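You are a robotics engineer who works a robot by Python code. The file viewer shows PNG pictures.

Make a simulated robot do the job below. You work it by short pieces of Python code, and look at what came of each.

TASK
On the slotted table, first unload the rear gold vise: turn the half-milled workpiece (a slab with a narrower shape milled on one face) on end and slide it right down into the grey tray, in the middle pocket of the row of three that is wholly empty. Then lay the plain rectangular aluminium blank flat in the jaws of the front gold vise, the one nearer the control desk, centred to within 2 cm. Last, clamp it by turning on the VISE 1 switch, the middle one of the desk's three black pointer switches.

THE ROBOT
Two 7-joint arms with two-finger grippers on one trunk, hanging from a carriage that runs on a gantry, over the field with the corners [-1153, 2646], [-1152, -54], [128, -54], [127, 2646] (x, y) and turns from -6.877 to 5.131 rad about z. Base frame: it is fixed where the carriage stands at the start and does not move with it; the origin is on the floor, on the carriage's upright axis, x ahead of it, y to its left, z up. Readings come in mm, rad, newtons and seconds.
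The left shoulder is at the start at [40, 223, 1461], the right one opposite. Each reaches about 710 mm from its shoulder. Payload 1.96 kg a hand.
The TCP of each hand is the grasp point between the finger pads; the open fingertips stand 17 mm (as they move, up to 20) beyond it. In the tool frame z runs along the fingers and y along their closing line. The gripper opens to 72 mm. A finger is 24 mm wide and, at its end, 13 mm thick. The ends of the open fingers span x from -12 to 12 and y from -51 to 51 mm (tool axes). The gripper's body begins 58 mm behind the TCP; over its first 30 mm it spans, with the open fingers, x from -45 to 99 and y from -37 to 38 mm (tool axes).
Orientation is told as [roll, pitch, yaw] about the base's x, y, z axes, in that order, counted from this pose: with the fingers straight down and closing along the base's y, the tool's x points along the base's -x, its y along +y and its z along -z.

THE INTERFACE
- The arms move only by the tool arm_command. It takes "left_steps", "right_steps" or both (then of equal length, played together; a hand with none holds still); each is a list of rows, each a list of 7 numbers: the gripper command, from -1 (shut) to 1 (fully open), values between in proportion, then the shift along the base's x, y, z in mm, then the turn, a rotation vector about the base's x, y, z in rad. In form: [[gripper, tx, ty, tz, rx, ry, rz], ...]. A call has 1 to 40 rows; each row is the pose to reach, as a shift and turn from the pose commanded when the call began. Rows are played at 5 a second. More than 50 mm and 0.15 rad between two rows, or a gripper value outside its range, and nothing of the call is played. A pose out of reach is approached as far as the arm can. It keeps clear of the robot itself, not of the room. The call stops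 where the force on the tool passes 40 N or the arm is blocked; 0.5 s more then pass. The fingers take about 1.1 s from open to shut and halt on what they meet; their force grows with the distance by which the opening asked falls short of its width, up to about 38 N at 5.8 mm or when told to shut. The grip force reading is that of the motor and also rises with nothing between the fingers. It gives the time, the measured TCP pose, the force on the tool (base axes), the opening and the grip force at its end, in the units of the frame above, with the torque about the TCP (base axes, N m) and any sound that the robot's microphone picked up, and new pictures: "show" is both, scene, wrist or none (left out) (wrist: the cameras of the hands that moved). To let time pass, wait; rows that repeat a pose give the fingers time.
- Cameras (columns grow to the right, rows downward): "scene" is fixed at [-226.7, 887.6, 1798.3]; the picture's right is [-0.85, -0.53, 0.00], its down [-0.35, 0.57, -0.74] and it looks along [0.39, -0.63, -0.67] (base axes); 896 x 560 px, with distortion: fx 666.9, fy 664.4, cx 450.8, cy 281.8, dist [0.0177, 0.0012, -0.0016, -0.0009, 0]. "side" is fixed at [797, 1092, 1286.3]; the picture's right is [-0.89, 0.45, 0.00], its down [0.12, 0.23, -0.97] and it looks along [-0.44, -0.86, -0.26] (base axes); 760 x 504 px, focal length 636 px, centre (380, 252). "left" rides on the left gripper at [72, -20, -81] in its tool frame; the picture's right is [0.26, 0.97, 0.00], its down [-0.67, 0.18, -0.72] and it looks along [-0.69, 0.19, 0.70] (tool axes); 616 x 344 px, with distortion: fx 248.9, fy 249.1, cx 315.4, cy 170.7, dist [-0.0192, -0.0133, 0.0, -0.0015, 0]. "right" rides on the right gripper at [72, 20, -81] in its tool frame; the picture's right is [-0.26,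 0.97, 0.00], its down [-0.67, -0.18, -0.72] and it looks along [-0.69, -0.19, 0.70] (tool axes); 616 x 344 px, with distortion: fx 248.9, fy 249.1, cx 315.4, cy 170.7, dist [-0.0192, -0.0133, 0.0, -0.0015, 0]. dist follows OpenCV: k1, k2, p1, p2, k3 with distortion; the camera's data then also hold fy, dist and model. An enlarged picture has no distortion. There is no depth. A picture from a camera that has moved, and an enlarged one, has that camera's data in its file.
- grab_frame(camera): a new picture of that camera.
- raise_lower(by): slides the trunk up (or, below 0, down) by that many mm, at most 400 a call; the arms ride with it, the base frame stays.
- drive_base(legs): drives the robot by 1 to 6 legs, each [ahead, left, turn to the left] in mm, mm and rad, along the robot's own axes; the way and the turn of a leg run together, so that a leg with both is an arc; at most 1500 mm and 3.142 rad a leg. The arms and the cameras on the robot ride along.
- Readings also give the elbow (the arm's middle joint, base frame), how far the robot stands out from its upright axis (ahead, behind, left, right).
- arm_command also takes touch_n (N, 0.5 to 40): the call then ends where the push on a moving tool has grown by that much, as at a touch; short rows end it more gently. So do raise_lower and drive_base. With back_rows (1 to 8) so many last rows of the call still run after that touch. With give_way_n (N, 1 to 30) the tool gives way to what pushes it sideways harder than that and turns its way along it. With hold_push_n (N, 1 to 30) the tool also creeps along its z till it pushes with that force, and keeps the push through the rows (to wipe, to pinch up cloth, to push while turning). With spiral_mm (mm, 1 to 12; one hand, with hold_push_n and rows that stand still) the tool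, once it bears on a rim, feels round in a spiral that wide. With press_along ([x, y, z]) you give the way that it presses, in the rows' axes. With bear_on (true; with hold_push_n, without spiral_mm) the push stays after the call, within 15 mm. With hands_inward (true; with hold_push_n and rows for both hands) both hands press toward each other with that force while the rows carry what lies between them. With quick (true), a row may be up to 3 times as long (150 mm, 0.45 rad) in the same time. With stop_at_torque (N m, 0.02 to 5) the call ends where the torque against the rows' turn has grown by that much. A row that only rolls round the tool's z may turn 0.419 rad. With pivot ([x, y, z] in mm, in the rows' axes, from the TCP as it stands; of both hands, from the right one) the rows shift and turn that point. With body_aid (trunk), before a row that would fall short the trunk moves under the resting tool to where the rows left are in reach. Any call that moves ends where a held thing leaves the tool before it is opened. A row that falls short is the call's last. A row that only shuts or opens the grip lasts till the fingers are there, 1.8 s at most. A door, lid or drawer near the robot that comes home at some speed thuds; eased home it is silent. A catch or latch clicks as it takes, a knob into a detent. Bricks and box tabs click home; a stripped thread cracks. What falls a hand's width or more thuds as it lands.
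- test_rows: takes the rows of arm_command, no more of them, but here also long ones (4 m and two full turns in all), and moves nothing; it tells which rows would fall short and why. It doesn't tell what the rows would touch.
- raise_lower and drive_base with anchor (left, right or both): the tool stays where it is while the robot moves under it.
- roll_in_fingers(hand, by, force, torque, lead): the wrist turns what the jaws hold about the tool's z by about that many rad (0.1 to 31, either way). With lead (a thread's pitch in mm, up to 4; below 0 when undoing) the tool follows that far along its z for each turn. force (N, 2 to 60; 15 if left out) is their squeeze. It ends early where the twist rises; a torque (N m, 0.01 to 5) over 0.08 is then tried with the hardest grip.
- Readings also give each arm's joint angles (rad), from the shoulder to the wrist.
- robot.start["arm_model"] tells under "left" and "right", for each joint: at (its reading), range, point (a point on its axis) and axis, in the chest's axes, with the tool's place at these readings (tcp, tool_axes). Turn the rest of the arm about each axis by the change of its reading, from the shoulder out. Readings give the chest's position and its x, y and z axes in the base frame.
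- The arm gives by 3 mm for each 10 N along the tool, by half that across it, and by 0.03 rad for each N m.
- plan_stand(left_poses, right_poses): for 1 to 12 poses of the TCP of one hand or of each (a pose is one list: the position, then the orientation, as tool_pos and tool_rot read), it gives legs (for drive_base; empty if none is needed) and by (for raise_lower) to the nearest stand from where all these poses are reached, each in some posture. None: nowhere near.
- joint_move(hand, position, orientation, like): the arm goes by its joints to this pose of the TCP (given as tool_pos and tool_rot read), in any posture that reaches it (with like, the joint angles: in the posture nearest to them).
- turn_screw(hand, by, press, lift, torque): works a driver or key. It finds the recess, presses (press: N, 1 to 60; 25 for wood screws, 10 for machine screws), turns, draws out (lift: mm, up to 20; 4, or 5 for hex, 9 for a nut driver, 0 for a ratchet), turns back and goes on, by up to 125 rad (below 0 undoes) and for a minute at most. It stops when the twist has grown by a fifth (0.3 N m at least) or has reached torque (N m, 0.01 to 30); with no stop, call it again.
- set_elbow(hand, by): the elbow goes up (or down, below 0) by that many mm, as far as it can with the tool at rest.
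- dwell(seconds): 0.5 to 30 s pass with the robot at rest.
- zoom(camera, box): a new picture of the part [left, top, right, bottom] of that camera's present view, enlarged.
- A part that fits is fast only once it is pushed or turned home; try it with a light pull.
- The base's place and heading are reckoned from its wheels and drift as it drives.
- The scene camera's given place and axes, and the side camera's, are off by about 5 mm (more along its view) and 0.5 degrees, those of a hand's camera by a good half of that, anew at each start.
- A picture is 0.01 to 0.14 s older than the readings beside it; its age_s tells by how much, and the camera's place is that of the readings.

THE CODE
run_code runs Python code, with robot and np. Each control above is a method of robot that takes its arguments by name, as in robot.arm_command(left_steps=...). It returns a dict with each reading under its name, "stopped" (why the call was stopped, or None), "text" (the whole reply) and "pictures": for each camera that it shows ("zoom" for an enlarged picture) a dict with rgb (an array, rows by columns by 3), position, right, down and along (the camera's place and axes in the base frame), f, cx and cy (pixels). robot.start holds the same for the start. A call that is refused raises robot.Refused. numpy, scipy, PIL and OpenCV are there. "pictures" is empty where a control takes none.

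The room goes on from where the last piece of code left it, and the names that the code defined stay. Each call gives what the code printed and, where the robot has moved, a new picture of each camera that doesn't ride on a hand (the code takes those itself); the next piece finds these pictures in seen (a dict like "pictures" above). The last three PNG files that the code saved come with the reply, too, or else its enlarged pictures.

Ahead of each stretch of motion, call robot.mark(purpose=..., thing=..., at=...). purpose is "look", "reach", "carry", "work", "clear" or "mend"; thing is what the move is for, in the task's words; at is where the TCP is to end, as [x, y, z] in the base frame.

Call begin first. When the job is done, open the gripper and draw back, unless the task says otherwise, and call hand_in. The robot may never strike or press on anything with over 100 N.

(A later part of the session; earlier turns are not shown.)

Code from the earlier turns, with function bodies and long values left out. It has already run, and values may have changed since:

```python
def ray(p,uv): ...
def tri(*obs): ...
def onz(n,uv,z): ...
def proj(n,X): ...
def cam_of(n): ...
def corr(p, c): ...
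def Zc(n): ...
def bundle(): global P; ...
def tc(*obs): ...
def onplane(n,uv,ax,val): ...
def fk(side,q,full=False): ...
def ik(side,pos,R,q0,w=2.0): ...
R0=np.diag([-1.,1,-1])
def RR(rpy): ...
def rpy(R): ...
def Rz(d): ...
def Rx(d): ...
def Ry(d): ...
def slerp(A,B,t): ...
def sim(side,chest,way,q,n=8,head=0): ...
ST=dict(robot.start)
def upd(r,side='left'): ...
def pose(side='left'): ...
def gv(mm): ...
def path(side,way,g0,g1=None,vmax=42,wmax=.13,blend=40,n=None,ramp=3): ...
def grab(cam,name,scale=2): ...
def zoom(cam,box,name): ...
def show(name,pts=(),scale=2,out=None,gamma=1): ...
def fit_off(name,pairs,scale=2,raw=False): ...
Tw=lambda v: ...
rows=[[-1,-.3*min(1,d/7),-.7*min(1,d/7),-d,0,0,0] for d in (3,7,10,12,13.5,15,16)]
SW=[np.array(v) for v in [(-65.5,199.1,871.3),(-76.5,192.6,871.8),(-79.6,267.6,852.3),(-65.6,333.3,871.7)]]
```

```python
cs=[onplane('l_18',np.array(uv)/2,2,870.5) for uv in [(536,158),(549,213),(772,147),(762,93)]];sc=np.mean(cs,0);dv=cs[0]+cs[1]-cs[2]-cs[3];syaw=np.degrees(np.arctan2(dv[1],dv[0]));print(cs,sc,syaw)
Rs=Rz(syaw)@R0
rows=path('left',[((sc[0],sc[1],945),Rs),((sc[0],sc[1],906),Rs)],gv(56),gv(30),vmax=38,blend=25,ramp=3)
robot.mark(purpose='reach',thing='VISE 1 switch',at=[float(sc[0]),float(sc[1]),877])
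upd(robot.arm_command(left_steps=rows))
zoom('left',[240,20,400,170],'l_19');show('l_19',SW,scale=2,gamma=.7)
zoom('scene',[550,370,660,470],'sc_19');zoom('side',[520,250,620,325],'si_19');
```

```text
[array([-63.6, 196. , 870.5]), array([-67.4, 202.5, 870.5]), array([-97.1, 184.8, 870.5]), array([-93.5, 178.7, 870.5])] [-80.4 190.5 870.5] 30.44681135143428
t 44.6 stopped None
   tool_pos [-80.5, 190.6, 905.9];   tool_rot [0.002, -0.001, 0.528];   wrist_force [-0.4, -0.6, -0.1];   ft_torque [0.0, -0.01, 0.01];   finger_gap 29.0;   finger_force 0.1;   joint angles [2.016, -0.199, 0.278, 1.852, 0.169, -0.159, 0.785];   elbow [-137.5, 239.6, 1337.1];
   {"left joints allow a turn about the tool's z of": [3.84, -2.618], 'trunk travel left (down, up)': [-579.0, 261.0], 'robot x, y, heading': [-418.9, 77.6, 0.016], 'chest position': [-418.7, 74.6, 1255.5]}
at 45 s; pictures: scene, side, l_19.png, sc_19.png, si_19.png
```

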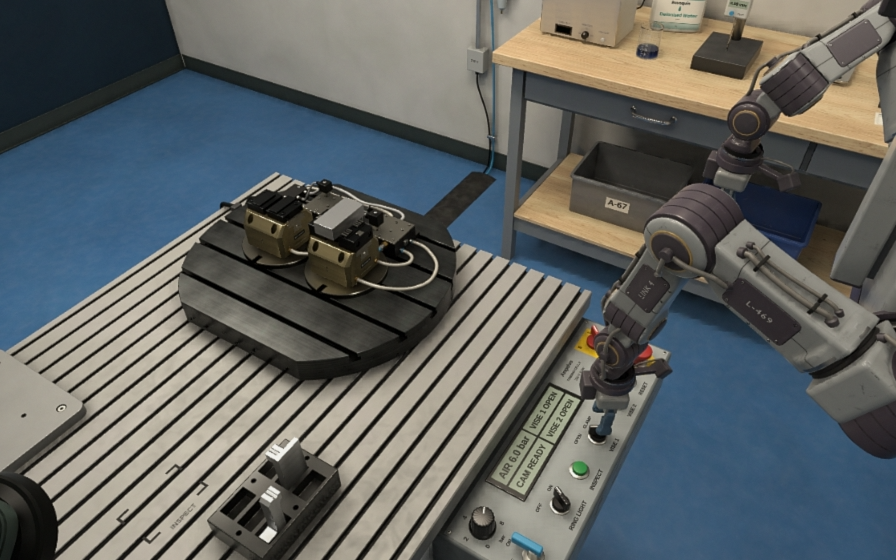

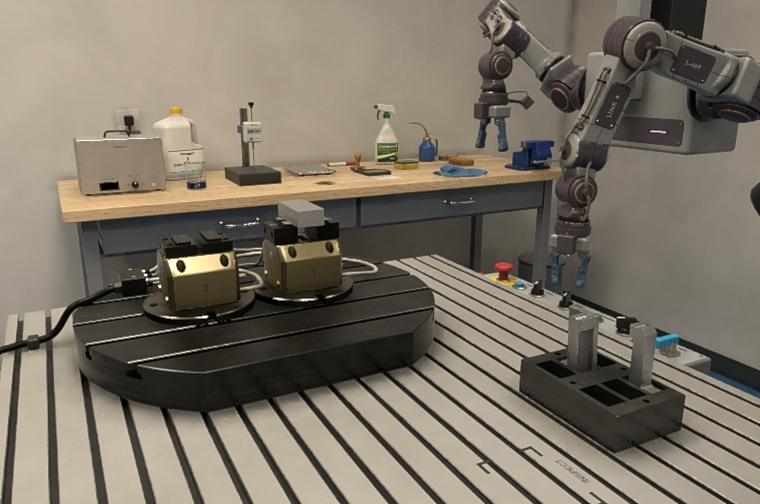

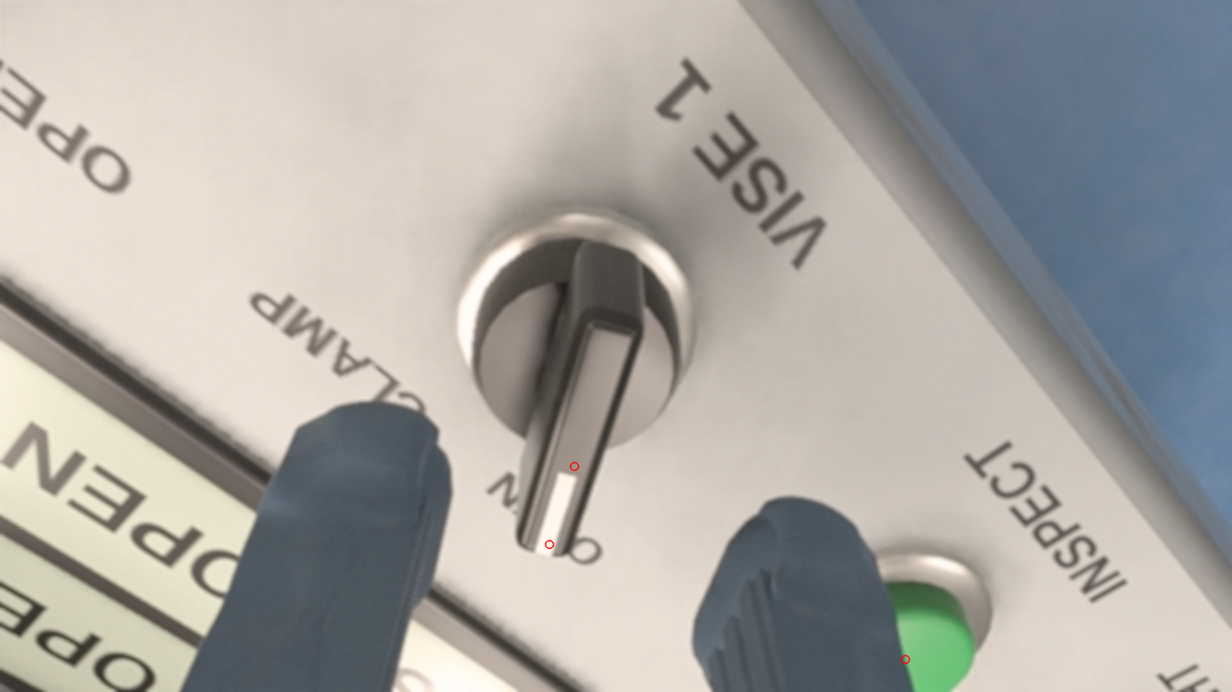

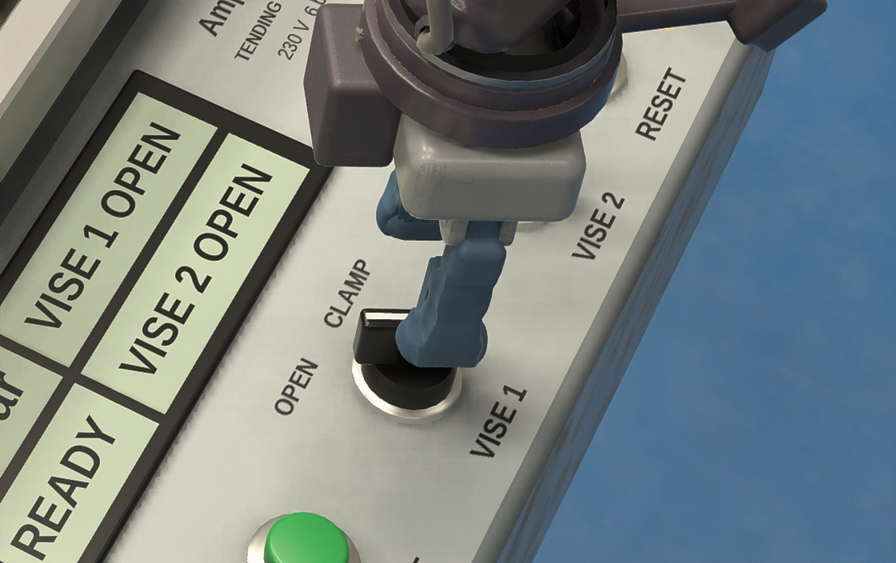

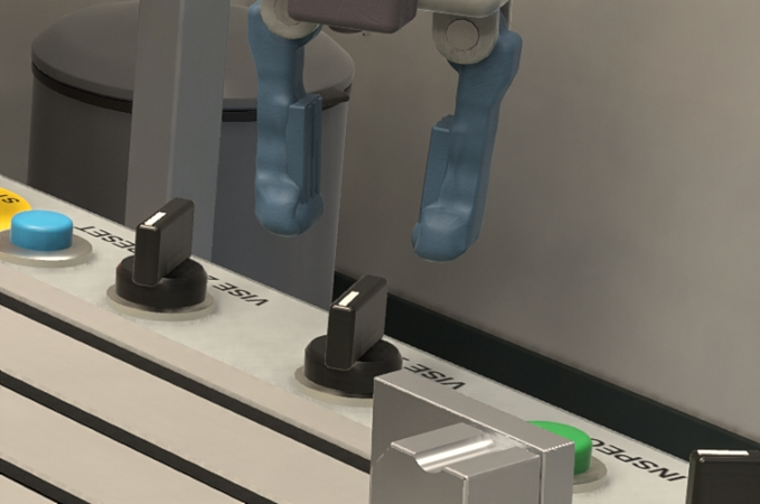

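```python
for z in (871,869.5):
    cs=[onplane('l_19',np.array(uv)/2,2,z) for uv in [(582,317),(642,329),(567,558),(524,551)]];print(z,np.mean(cs,0),cs)
a=tc(('sc_19',(440,352)),('si_19',(443,250)));b=tc(('sc_19',(418,224)),('si_19',(288,224)));print(a,b,(a[0]+b[0])/2)
print('bar bottom',tc(('sc_s',(335,384)),('si_s',(285,266))))
```

```text
871 [-78.1 191.4 871. ] [array([-90.6, 179.8, 871. ]), array([-94.4, 185.5, 871. ]), array([-65.3, 202.6, 871. ]), array([-62.1, 197.8, 871. ])]
869.5 [-77.4 192.1 869.5] [array([-90.1, 180.3, 869.5]), array([-93.9, 186.1, 869.5]), array([-64.4, 203.4, 869.5]), array([-61.2, 198.6, 869.5])]
(array([-91.4, 211.3, 888. ]), array([0.4, 0.4])) (array([-68.2, 171.7, 887.9]), array([0.3, 0.3])) [-79.8 191.5 887.9]
bar bottom (array([-66.8, 202. , 852.7]), array([0.4, 0.4]))
at 45 s; pictures: none, as the robot has not moved
```

```python
robot.mark(purpose='reach',thing='VISE 1 switch',at=[-79.5,190.6,877])
upd(robot.arm_command(left_steps=[[gv(30),1.0*u,0,-29*s,0,0,0] for s,u in ((.15,.4),(.5,.8),(.85,1),(1,1))]))
if ST['stopped'] is None:
    upd(robot.arm_command(left_steps=[[-1,0,0,0,0,0,0]]))
    if 3<ST['left_finger_gap']<12 and np.linalg.norm(ST['left_wrist_force'])<15:
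        robot.mark(purpose='work',thing='VISE 1 switch',at=[-79.5,190.6,877])
        r=upd(robot.arm_command(left_steps=[[-1,0,0,0,0,0,-np.radians(a)] for a in (3,9,16,23,30,37,44,50,55,58.5,60.5)],stop_at_torque=0.7));print(r['text'][:300])
zoom('scene',[530,370,660,480],'sc_20');zoom('left',[240,40,400,200],'l_20');zoom('side',[250,190,355,260],'si_20');
```

```text
t 45.8 stopped None
   tool_pos [-81.2, 190.1, 877.2];   tool_rot [0.002, -0.001, 0.528];   wrist_force [-0.2, 0.0, -0.2];   ft_torque [0.0, 0.02, 0.0];   finger_gap 29.0;   finger_force 0.0;   joint angles [1.899, -0.175, 0.295, 1.773, 0.225, -0.126, 0.747];   elbow [-129.3, 248.1, 1313.8];
   {"left joints allow a turn about the tool's z of": [3.84, -2.793], 'trunk travel left (down, up)': [-579.0, 261.0], 'robot x, y, heading': [-418.9, 77.6, 0.016], 'chest position': [-418.7, 74.6, 1255.8]}
t 46.9 stopped None
   tool_pos [-81.3, 190.4, 876.9];   tool_rot [0.002, -0.001, 0.528];   wrist_force [0.9, 0.6, -1.1];   ft_torque [0.0, 0.01, -0.02];   finger_gap 7.7;   finger_force 38.0;   joint angles [1.897, -0.175, 0.295, 1.773, 0.227, -0.126, 0.747];   elbow [-129.3, 248.1, 1313.8];
   {"left joints allow a turn about the tool's z of": [3.84, -2.793], 'trunk travel left (down, up)': [-579.0, 261.0], 'robot x, y, heading': [-418.9, 77.6, 0.016], 'chest position': [-418.7, 74.7, 1255.8]}
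t 49.5 stopped None
   tool_pos [-80.9, 190.8, 878.3];   tool_rot [0.0, 0.004, -0.523];   wrist_force [-1.5, 1.4, 0.7];   ft_torque [0.01, 0.01, 0.13];   finger_gap 7.7;   finger_force 37.9;   joint angles [1.908, -0.211, 0.257, 1.773, 0.175, -0.133, -0.279];   elbow [-133.3, 240.9, 1315.0];
   {"left joints allow a turn about the tool's z of": [2.793, -3.84], 'trunk travel left (down, up)': [-579.0, 261.0], 'robot x, y, heading': [-418.8, 77.6, 0.016], 'chest position': [-418.9, 74.9, 1255.8], 'heard': 'click'}
time: 49.5
left_tool_pos: [-80.9, 190.8, 878.3]
left_tool_rot: [0.0, 0.004, -0.523]
left_wrist_force: [-1.5, 1.4, 0.7]
left_ft_torque: [0.01, 0.01, 0.13]
left_finger_gap: 7.7
left_finger_force: 37.9
left_joint angles: [1.908, -0.211, 0.257, 1.773, 0.175, -0.133, -0.279]
left_elbow: [-133.3, 240.9, 1
at 49 s; pictures: scene, side, sc_20.png, l_20.png, si_20.png
```

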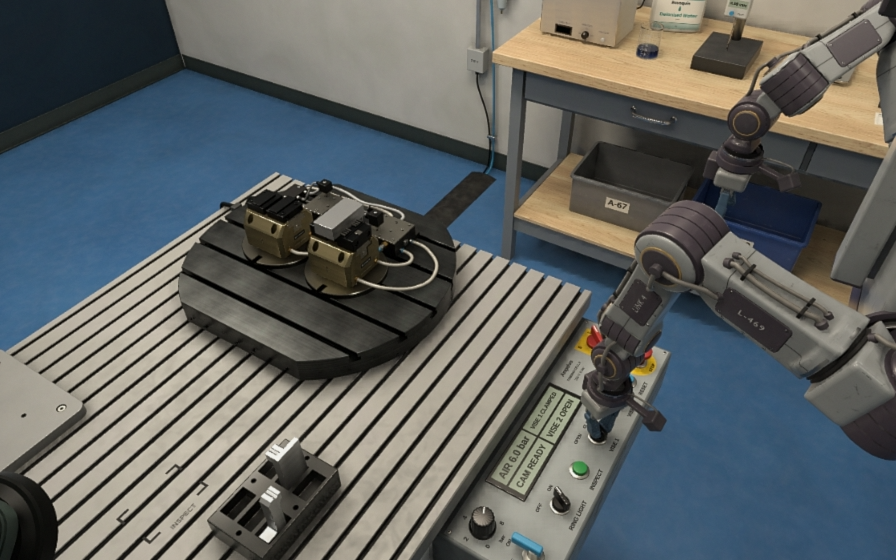

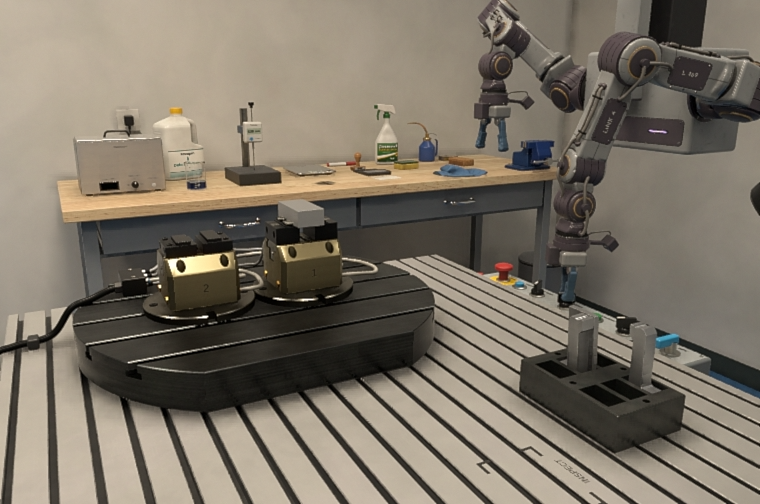

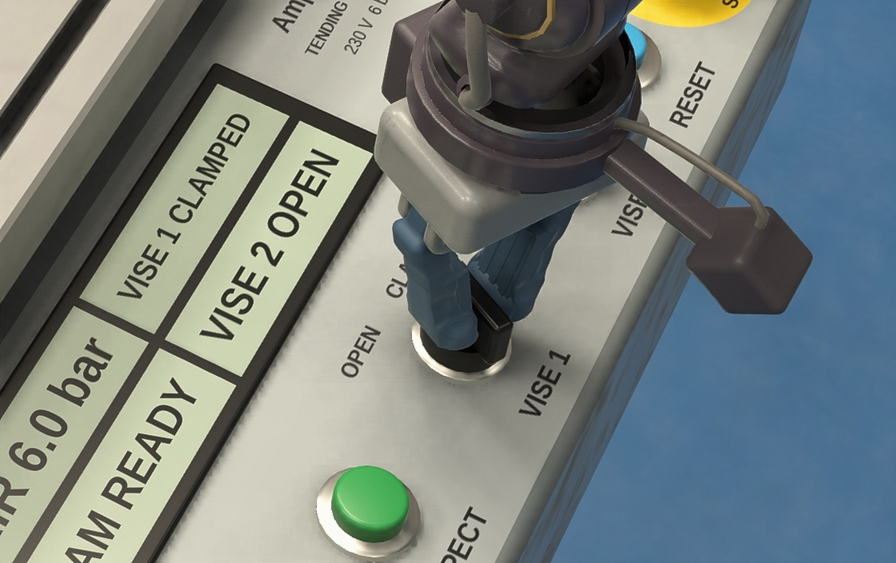

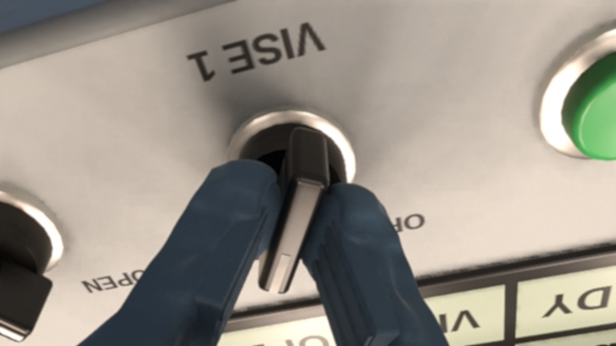

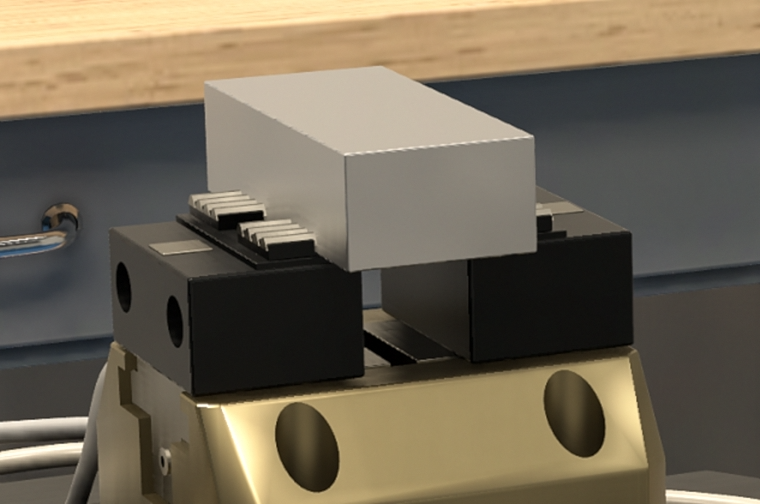

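```python
robot.mark(purpose='clear',thing='VISE 1 switch',at=[-91,191,1028])
rows=[[gv(28),0,0,0,0,0,0]]+[[gv(g),x,0,z,0,0,0] for g,x,z in ((28,0,8),(32,0,30),(45,-2,65),(60,-5,102),(72,-8,132),(72,-10,150))]
upd(robot.arm_command(left_steps=rows))
zoom('scene',[440,310,700,560],'sc_21');zoom('scene',[300,190,385,255],'sc_22');zoom('side',[530,290,660,390],'si_22');
```

```text
t 51.8 stopped None
   tool_pos [-87.9, 187.5, 1026.5];   tool_rot [-0.002, 0.0, -0.526];   wrist_force [-0.5, -0.1, 0.1];   ft_torque [-0.01, 0.01, 0.01];   finger_gap 71.5;   finger_force 0.1;   joint angles [2.459, -0.11, 0.4, 2.086, 0.176, -0.38, -0.225];   elbow [-197.2, 260.8, 1439.2];
   {"left joints allow a turn about the tool's z of": [1.92, -3.491], 'trunk travel left (down, up)': [-579.0, 261.0], 'robot x, y, heading': [-418.9, 77.6, 0.016], 'chest position': [-418.6, 74.6, 1255.8]}
at 52 s; pictures: scene, side, sc_21.png, sc_22.png, si_22.png
```

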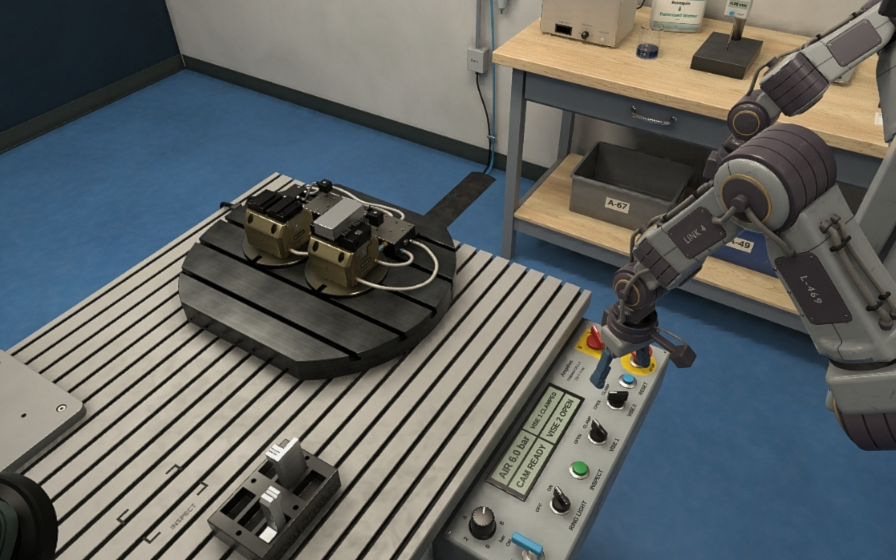

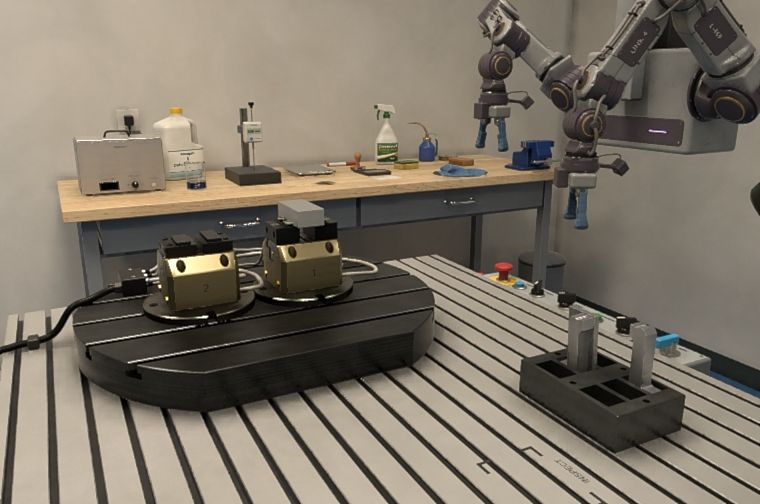

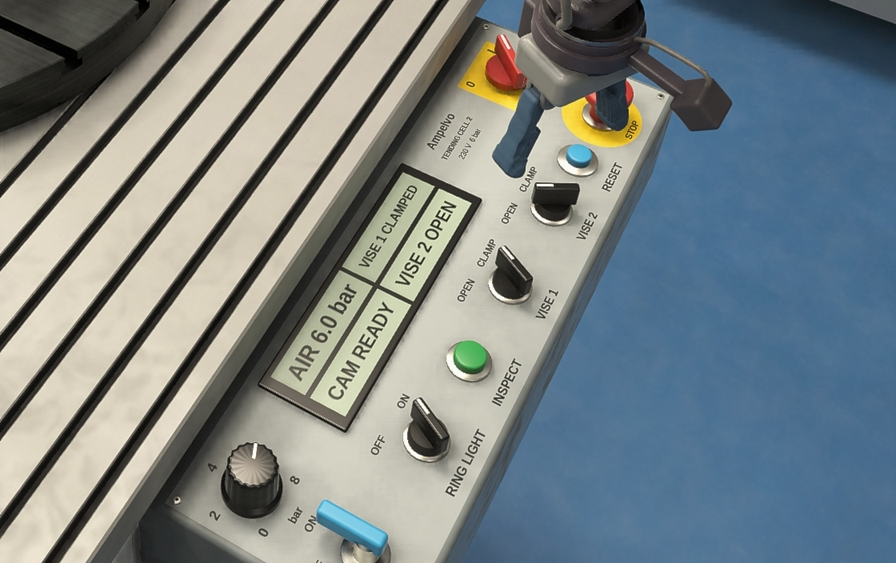

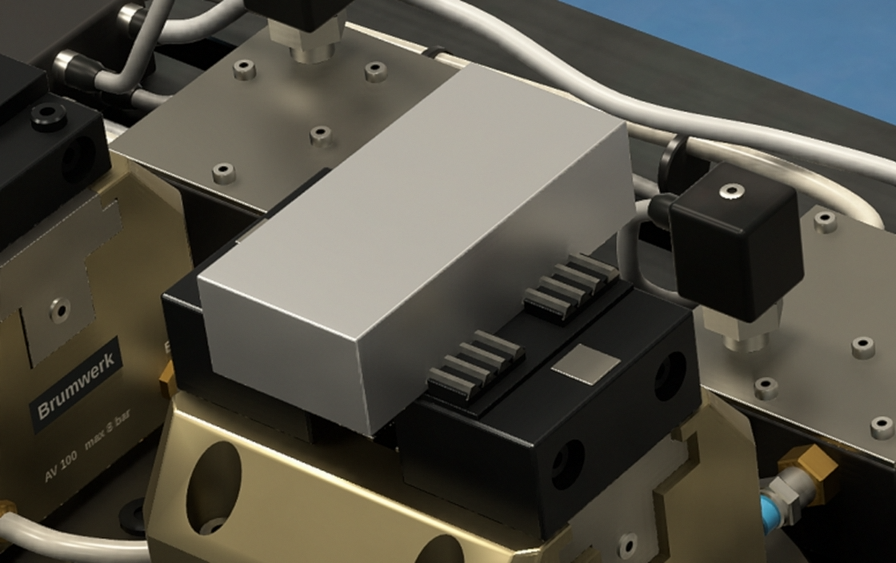

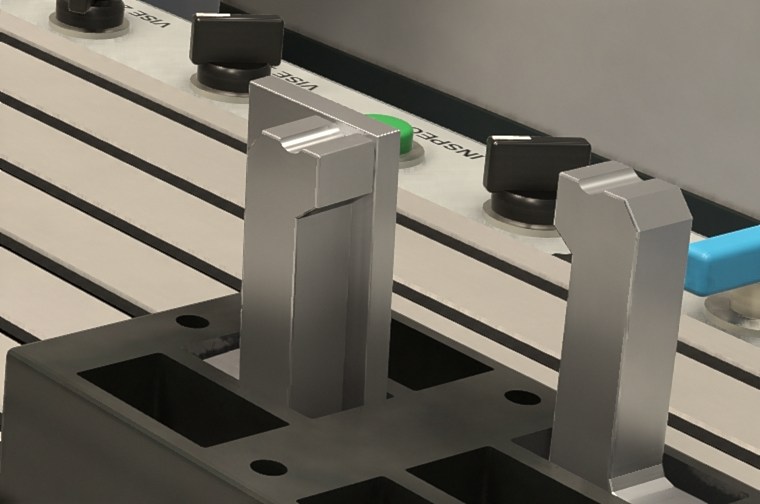

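```python
q=[tc(('sc_22',a),('si_20',b))[0] for a,b in [((198,275),(345,154)),((356,342),(533,137)),((626,122),(383,66)),((472,62),(205,82))]]
print(q,np.mean(q,0),'vise middle 463.5 170.3')
print('head top',tc(('sc_11',(332,192)),('si_22',(265,130))),tc(('sc_11',(297,232)),('si_22',(305,150))))
```

```text
[array([ 484. ,  213.7, 1093.4]), array([ 442.7,  213.7, 1093. ]), array([ 442.6,  124.7, 1093.1]), array([ 484.2,  124.3, 1093.1])] [ 463.4  169.1 1093.2] vise middle 463.5 170.3
head top (array([ 271.5,  561.9, 1012.4]), array([0.1, 0.1])) (array([ 271.3,  574.7, 1011.8]), array([0., 0.]))
at 52 s; pictures: none, as the robot has not moved
```

Request:
hand_in()

```text
Handed in.
```

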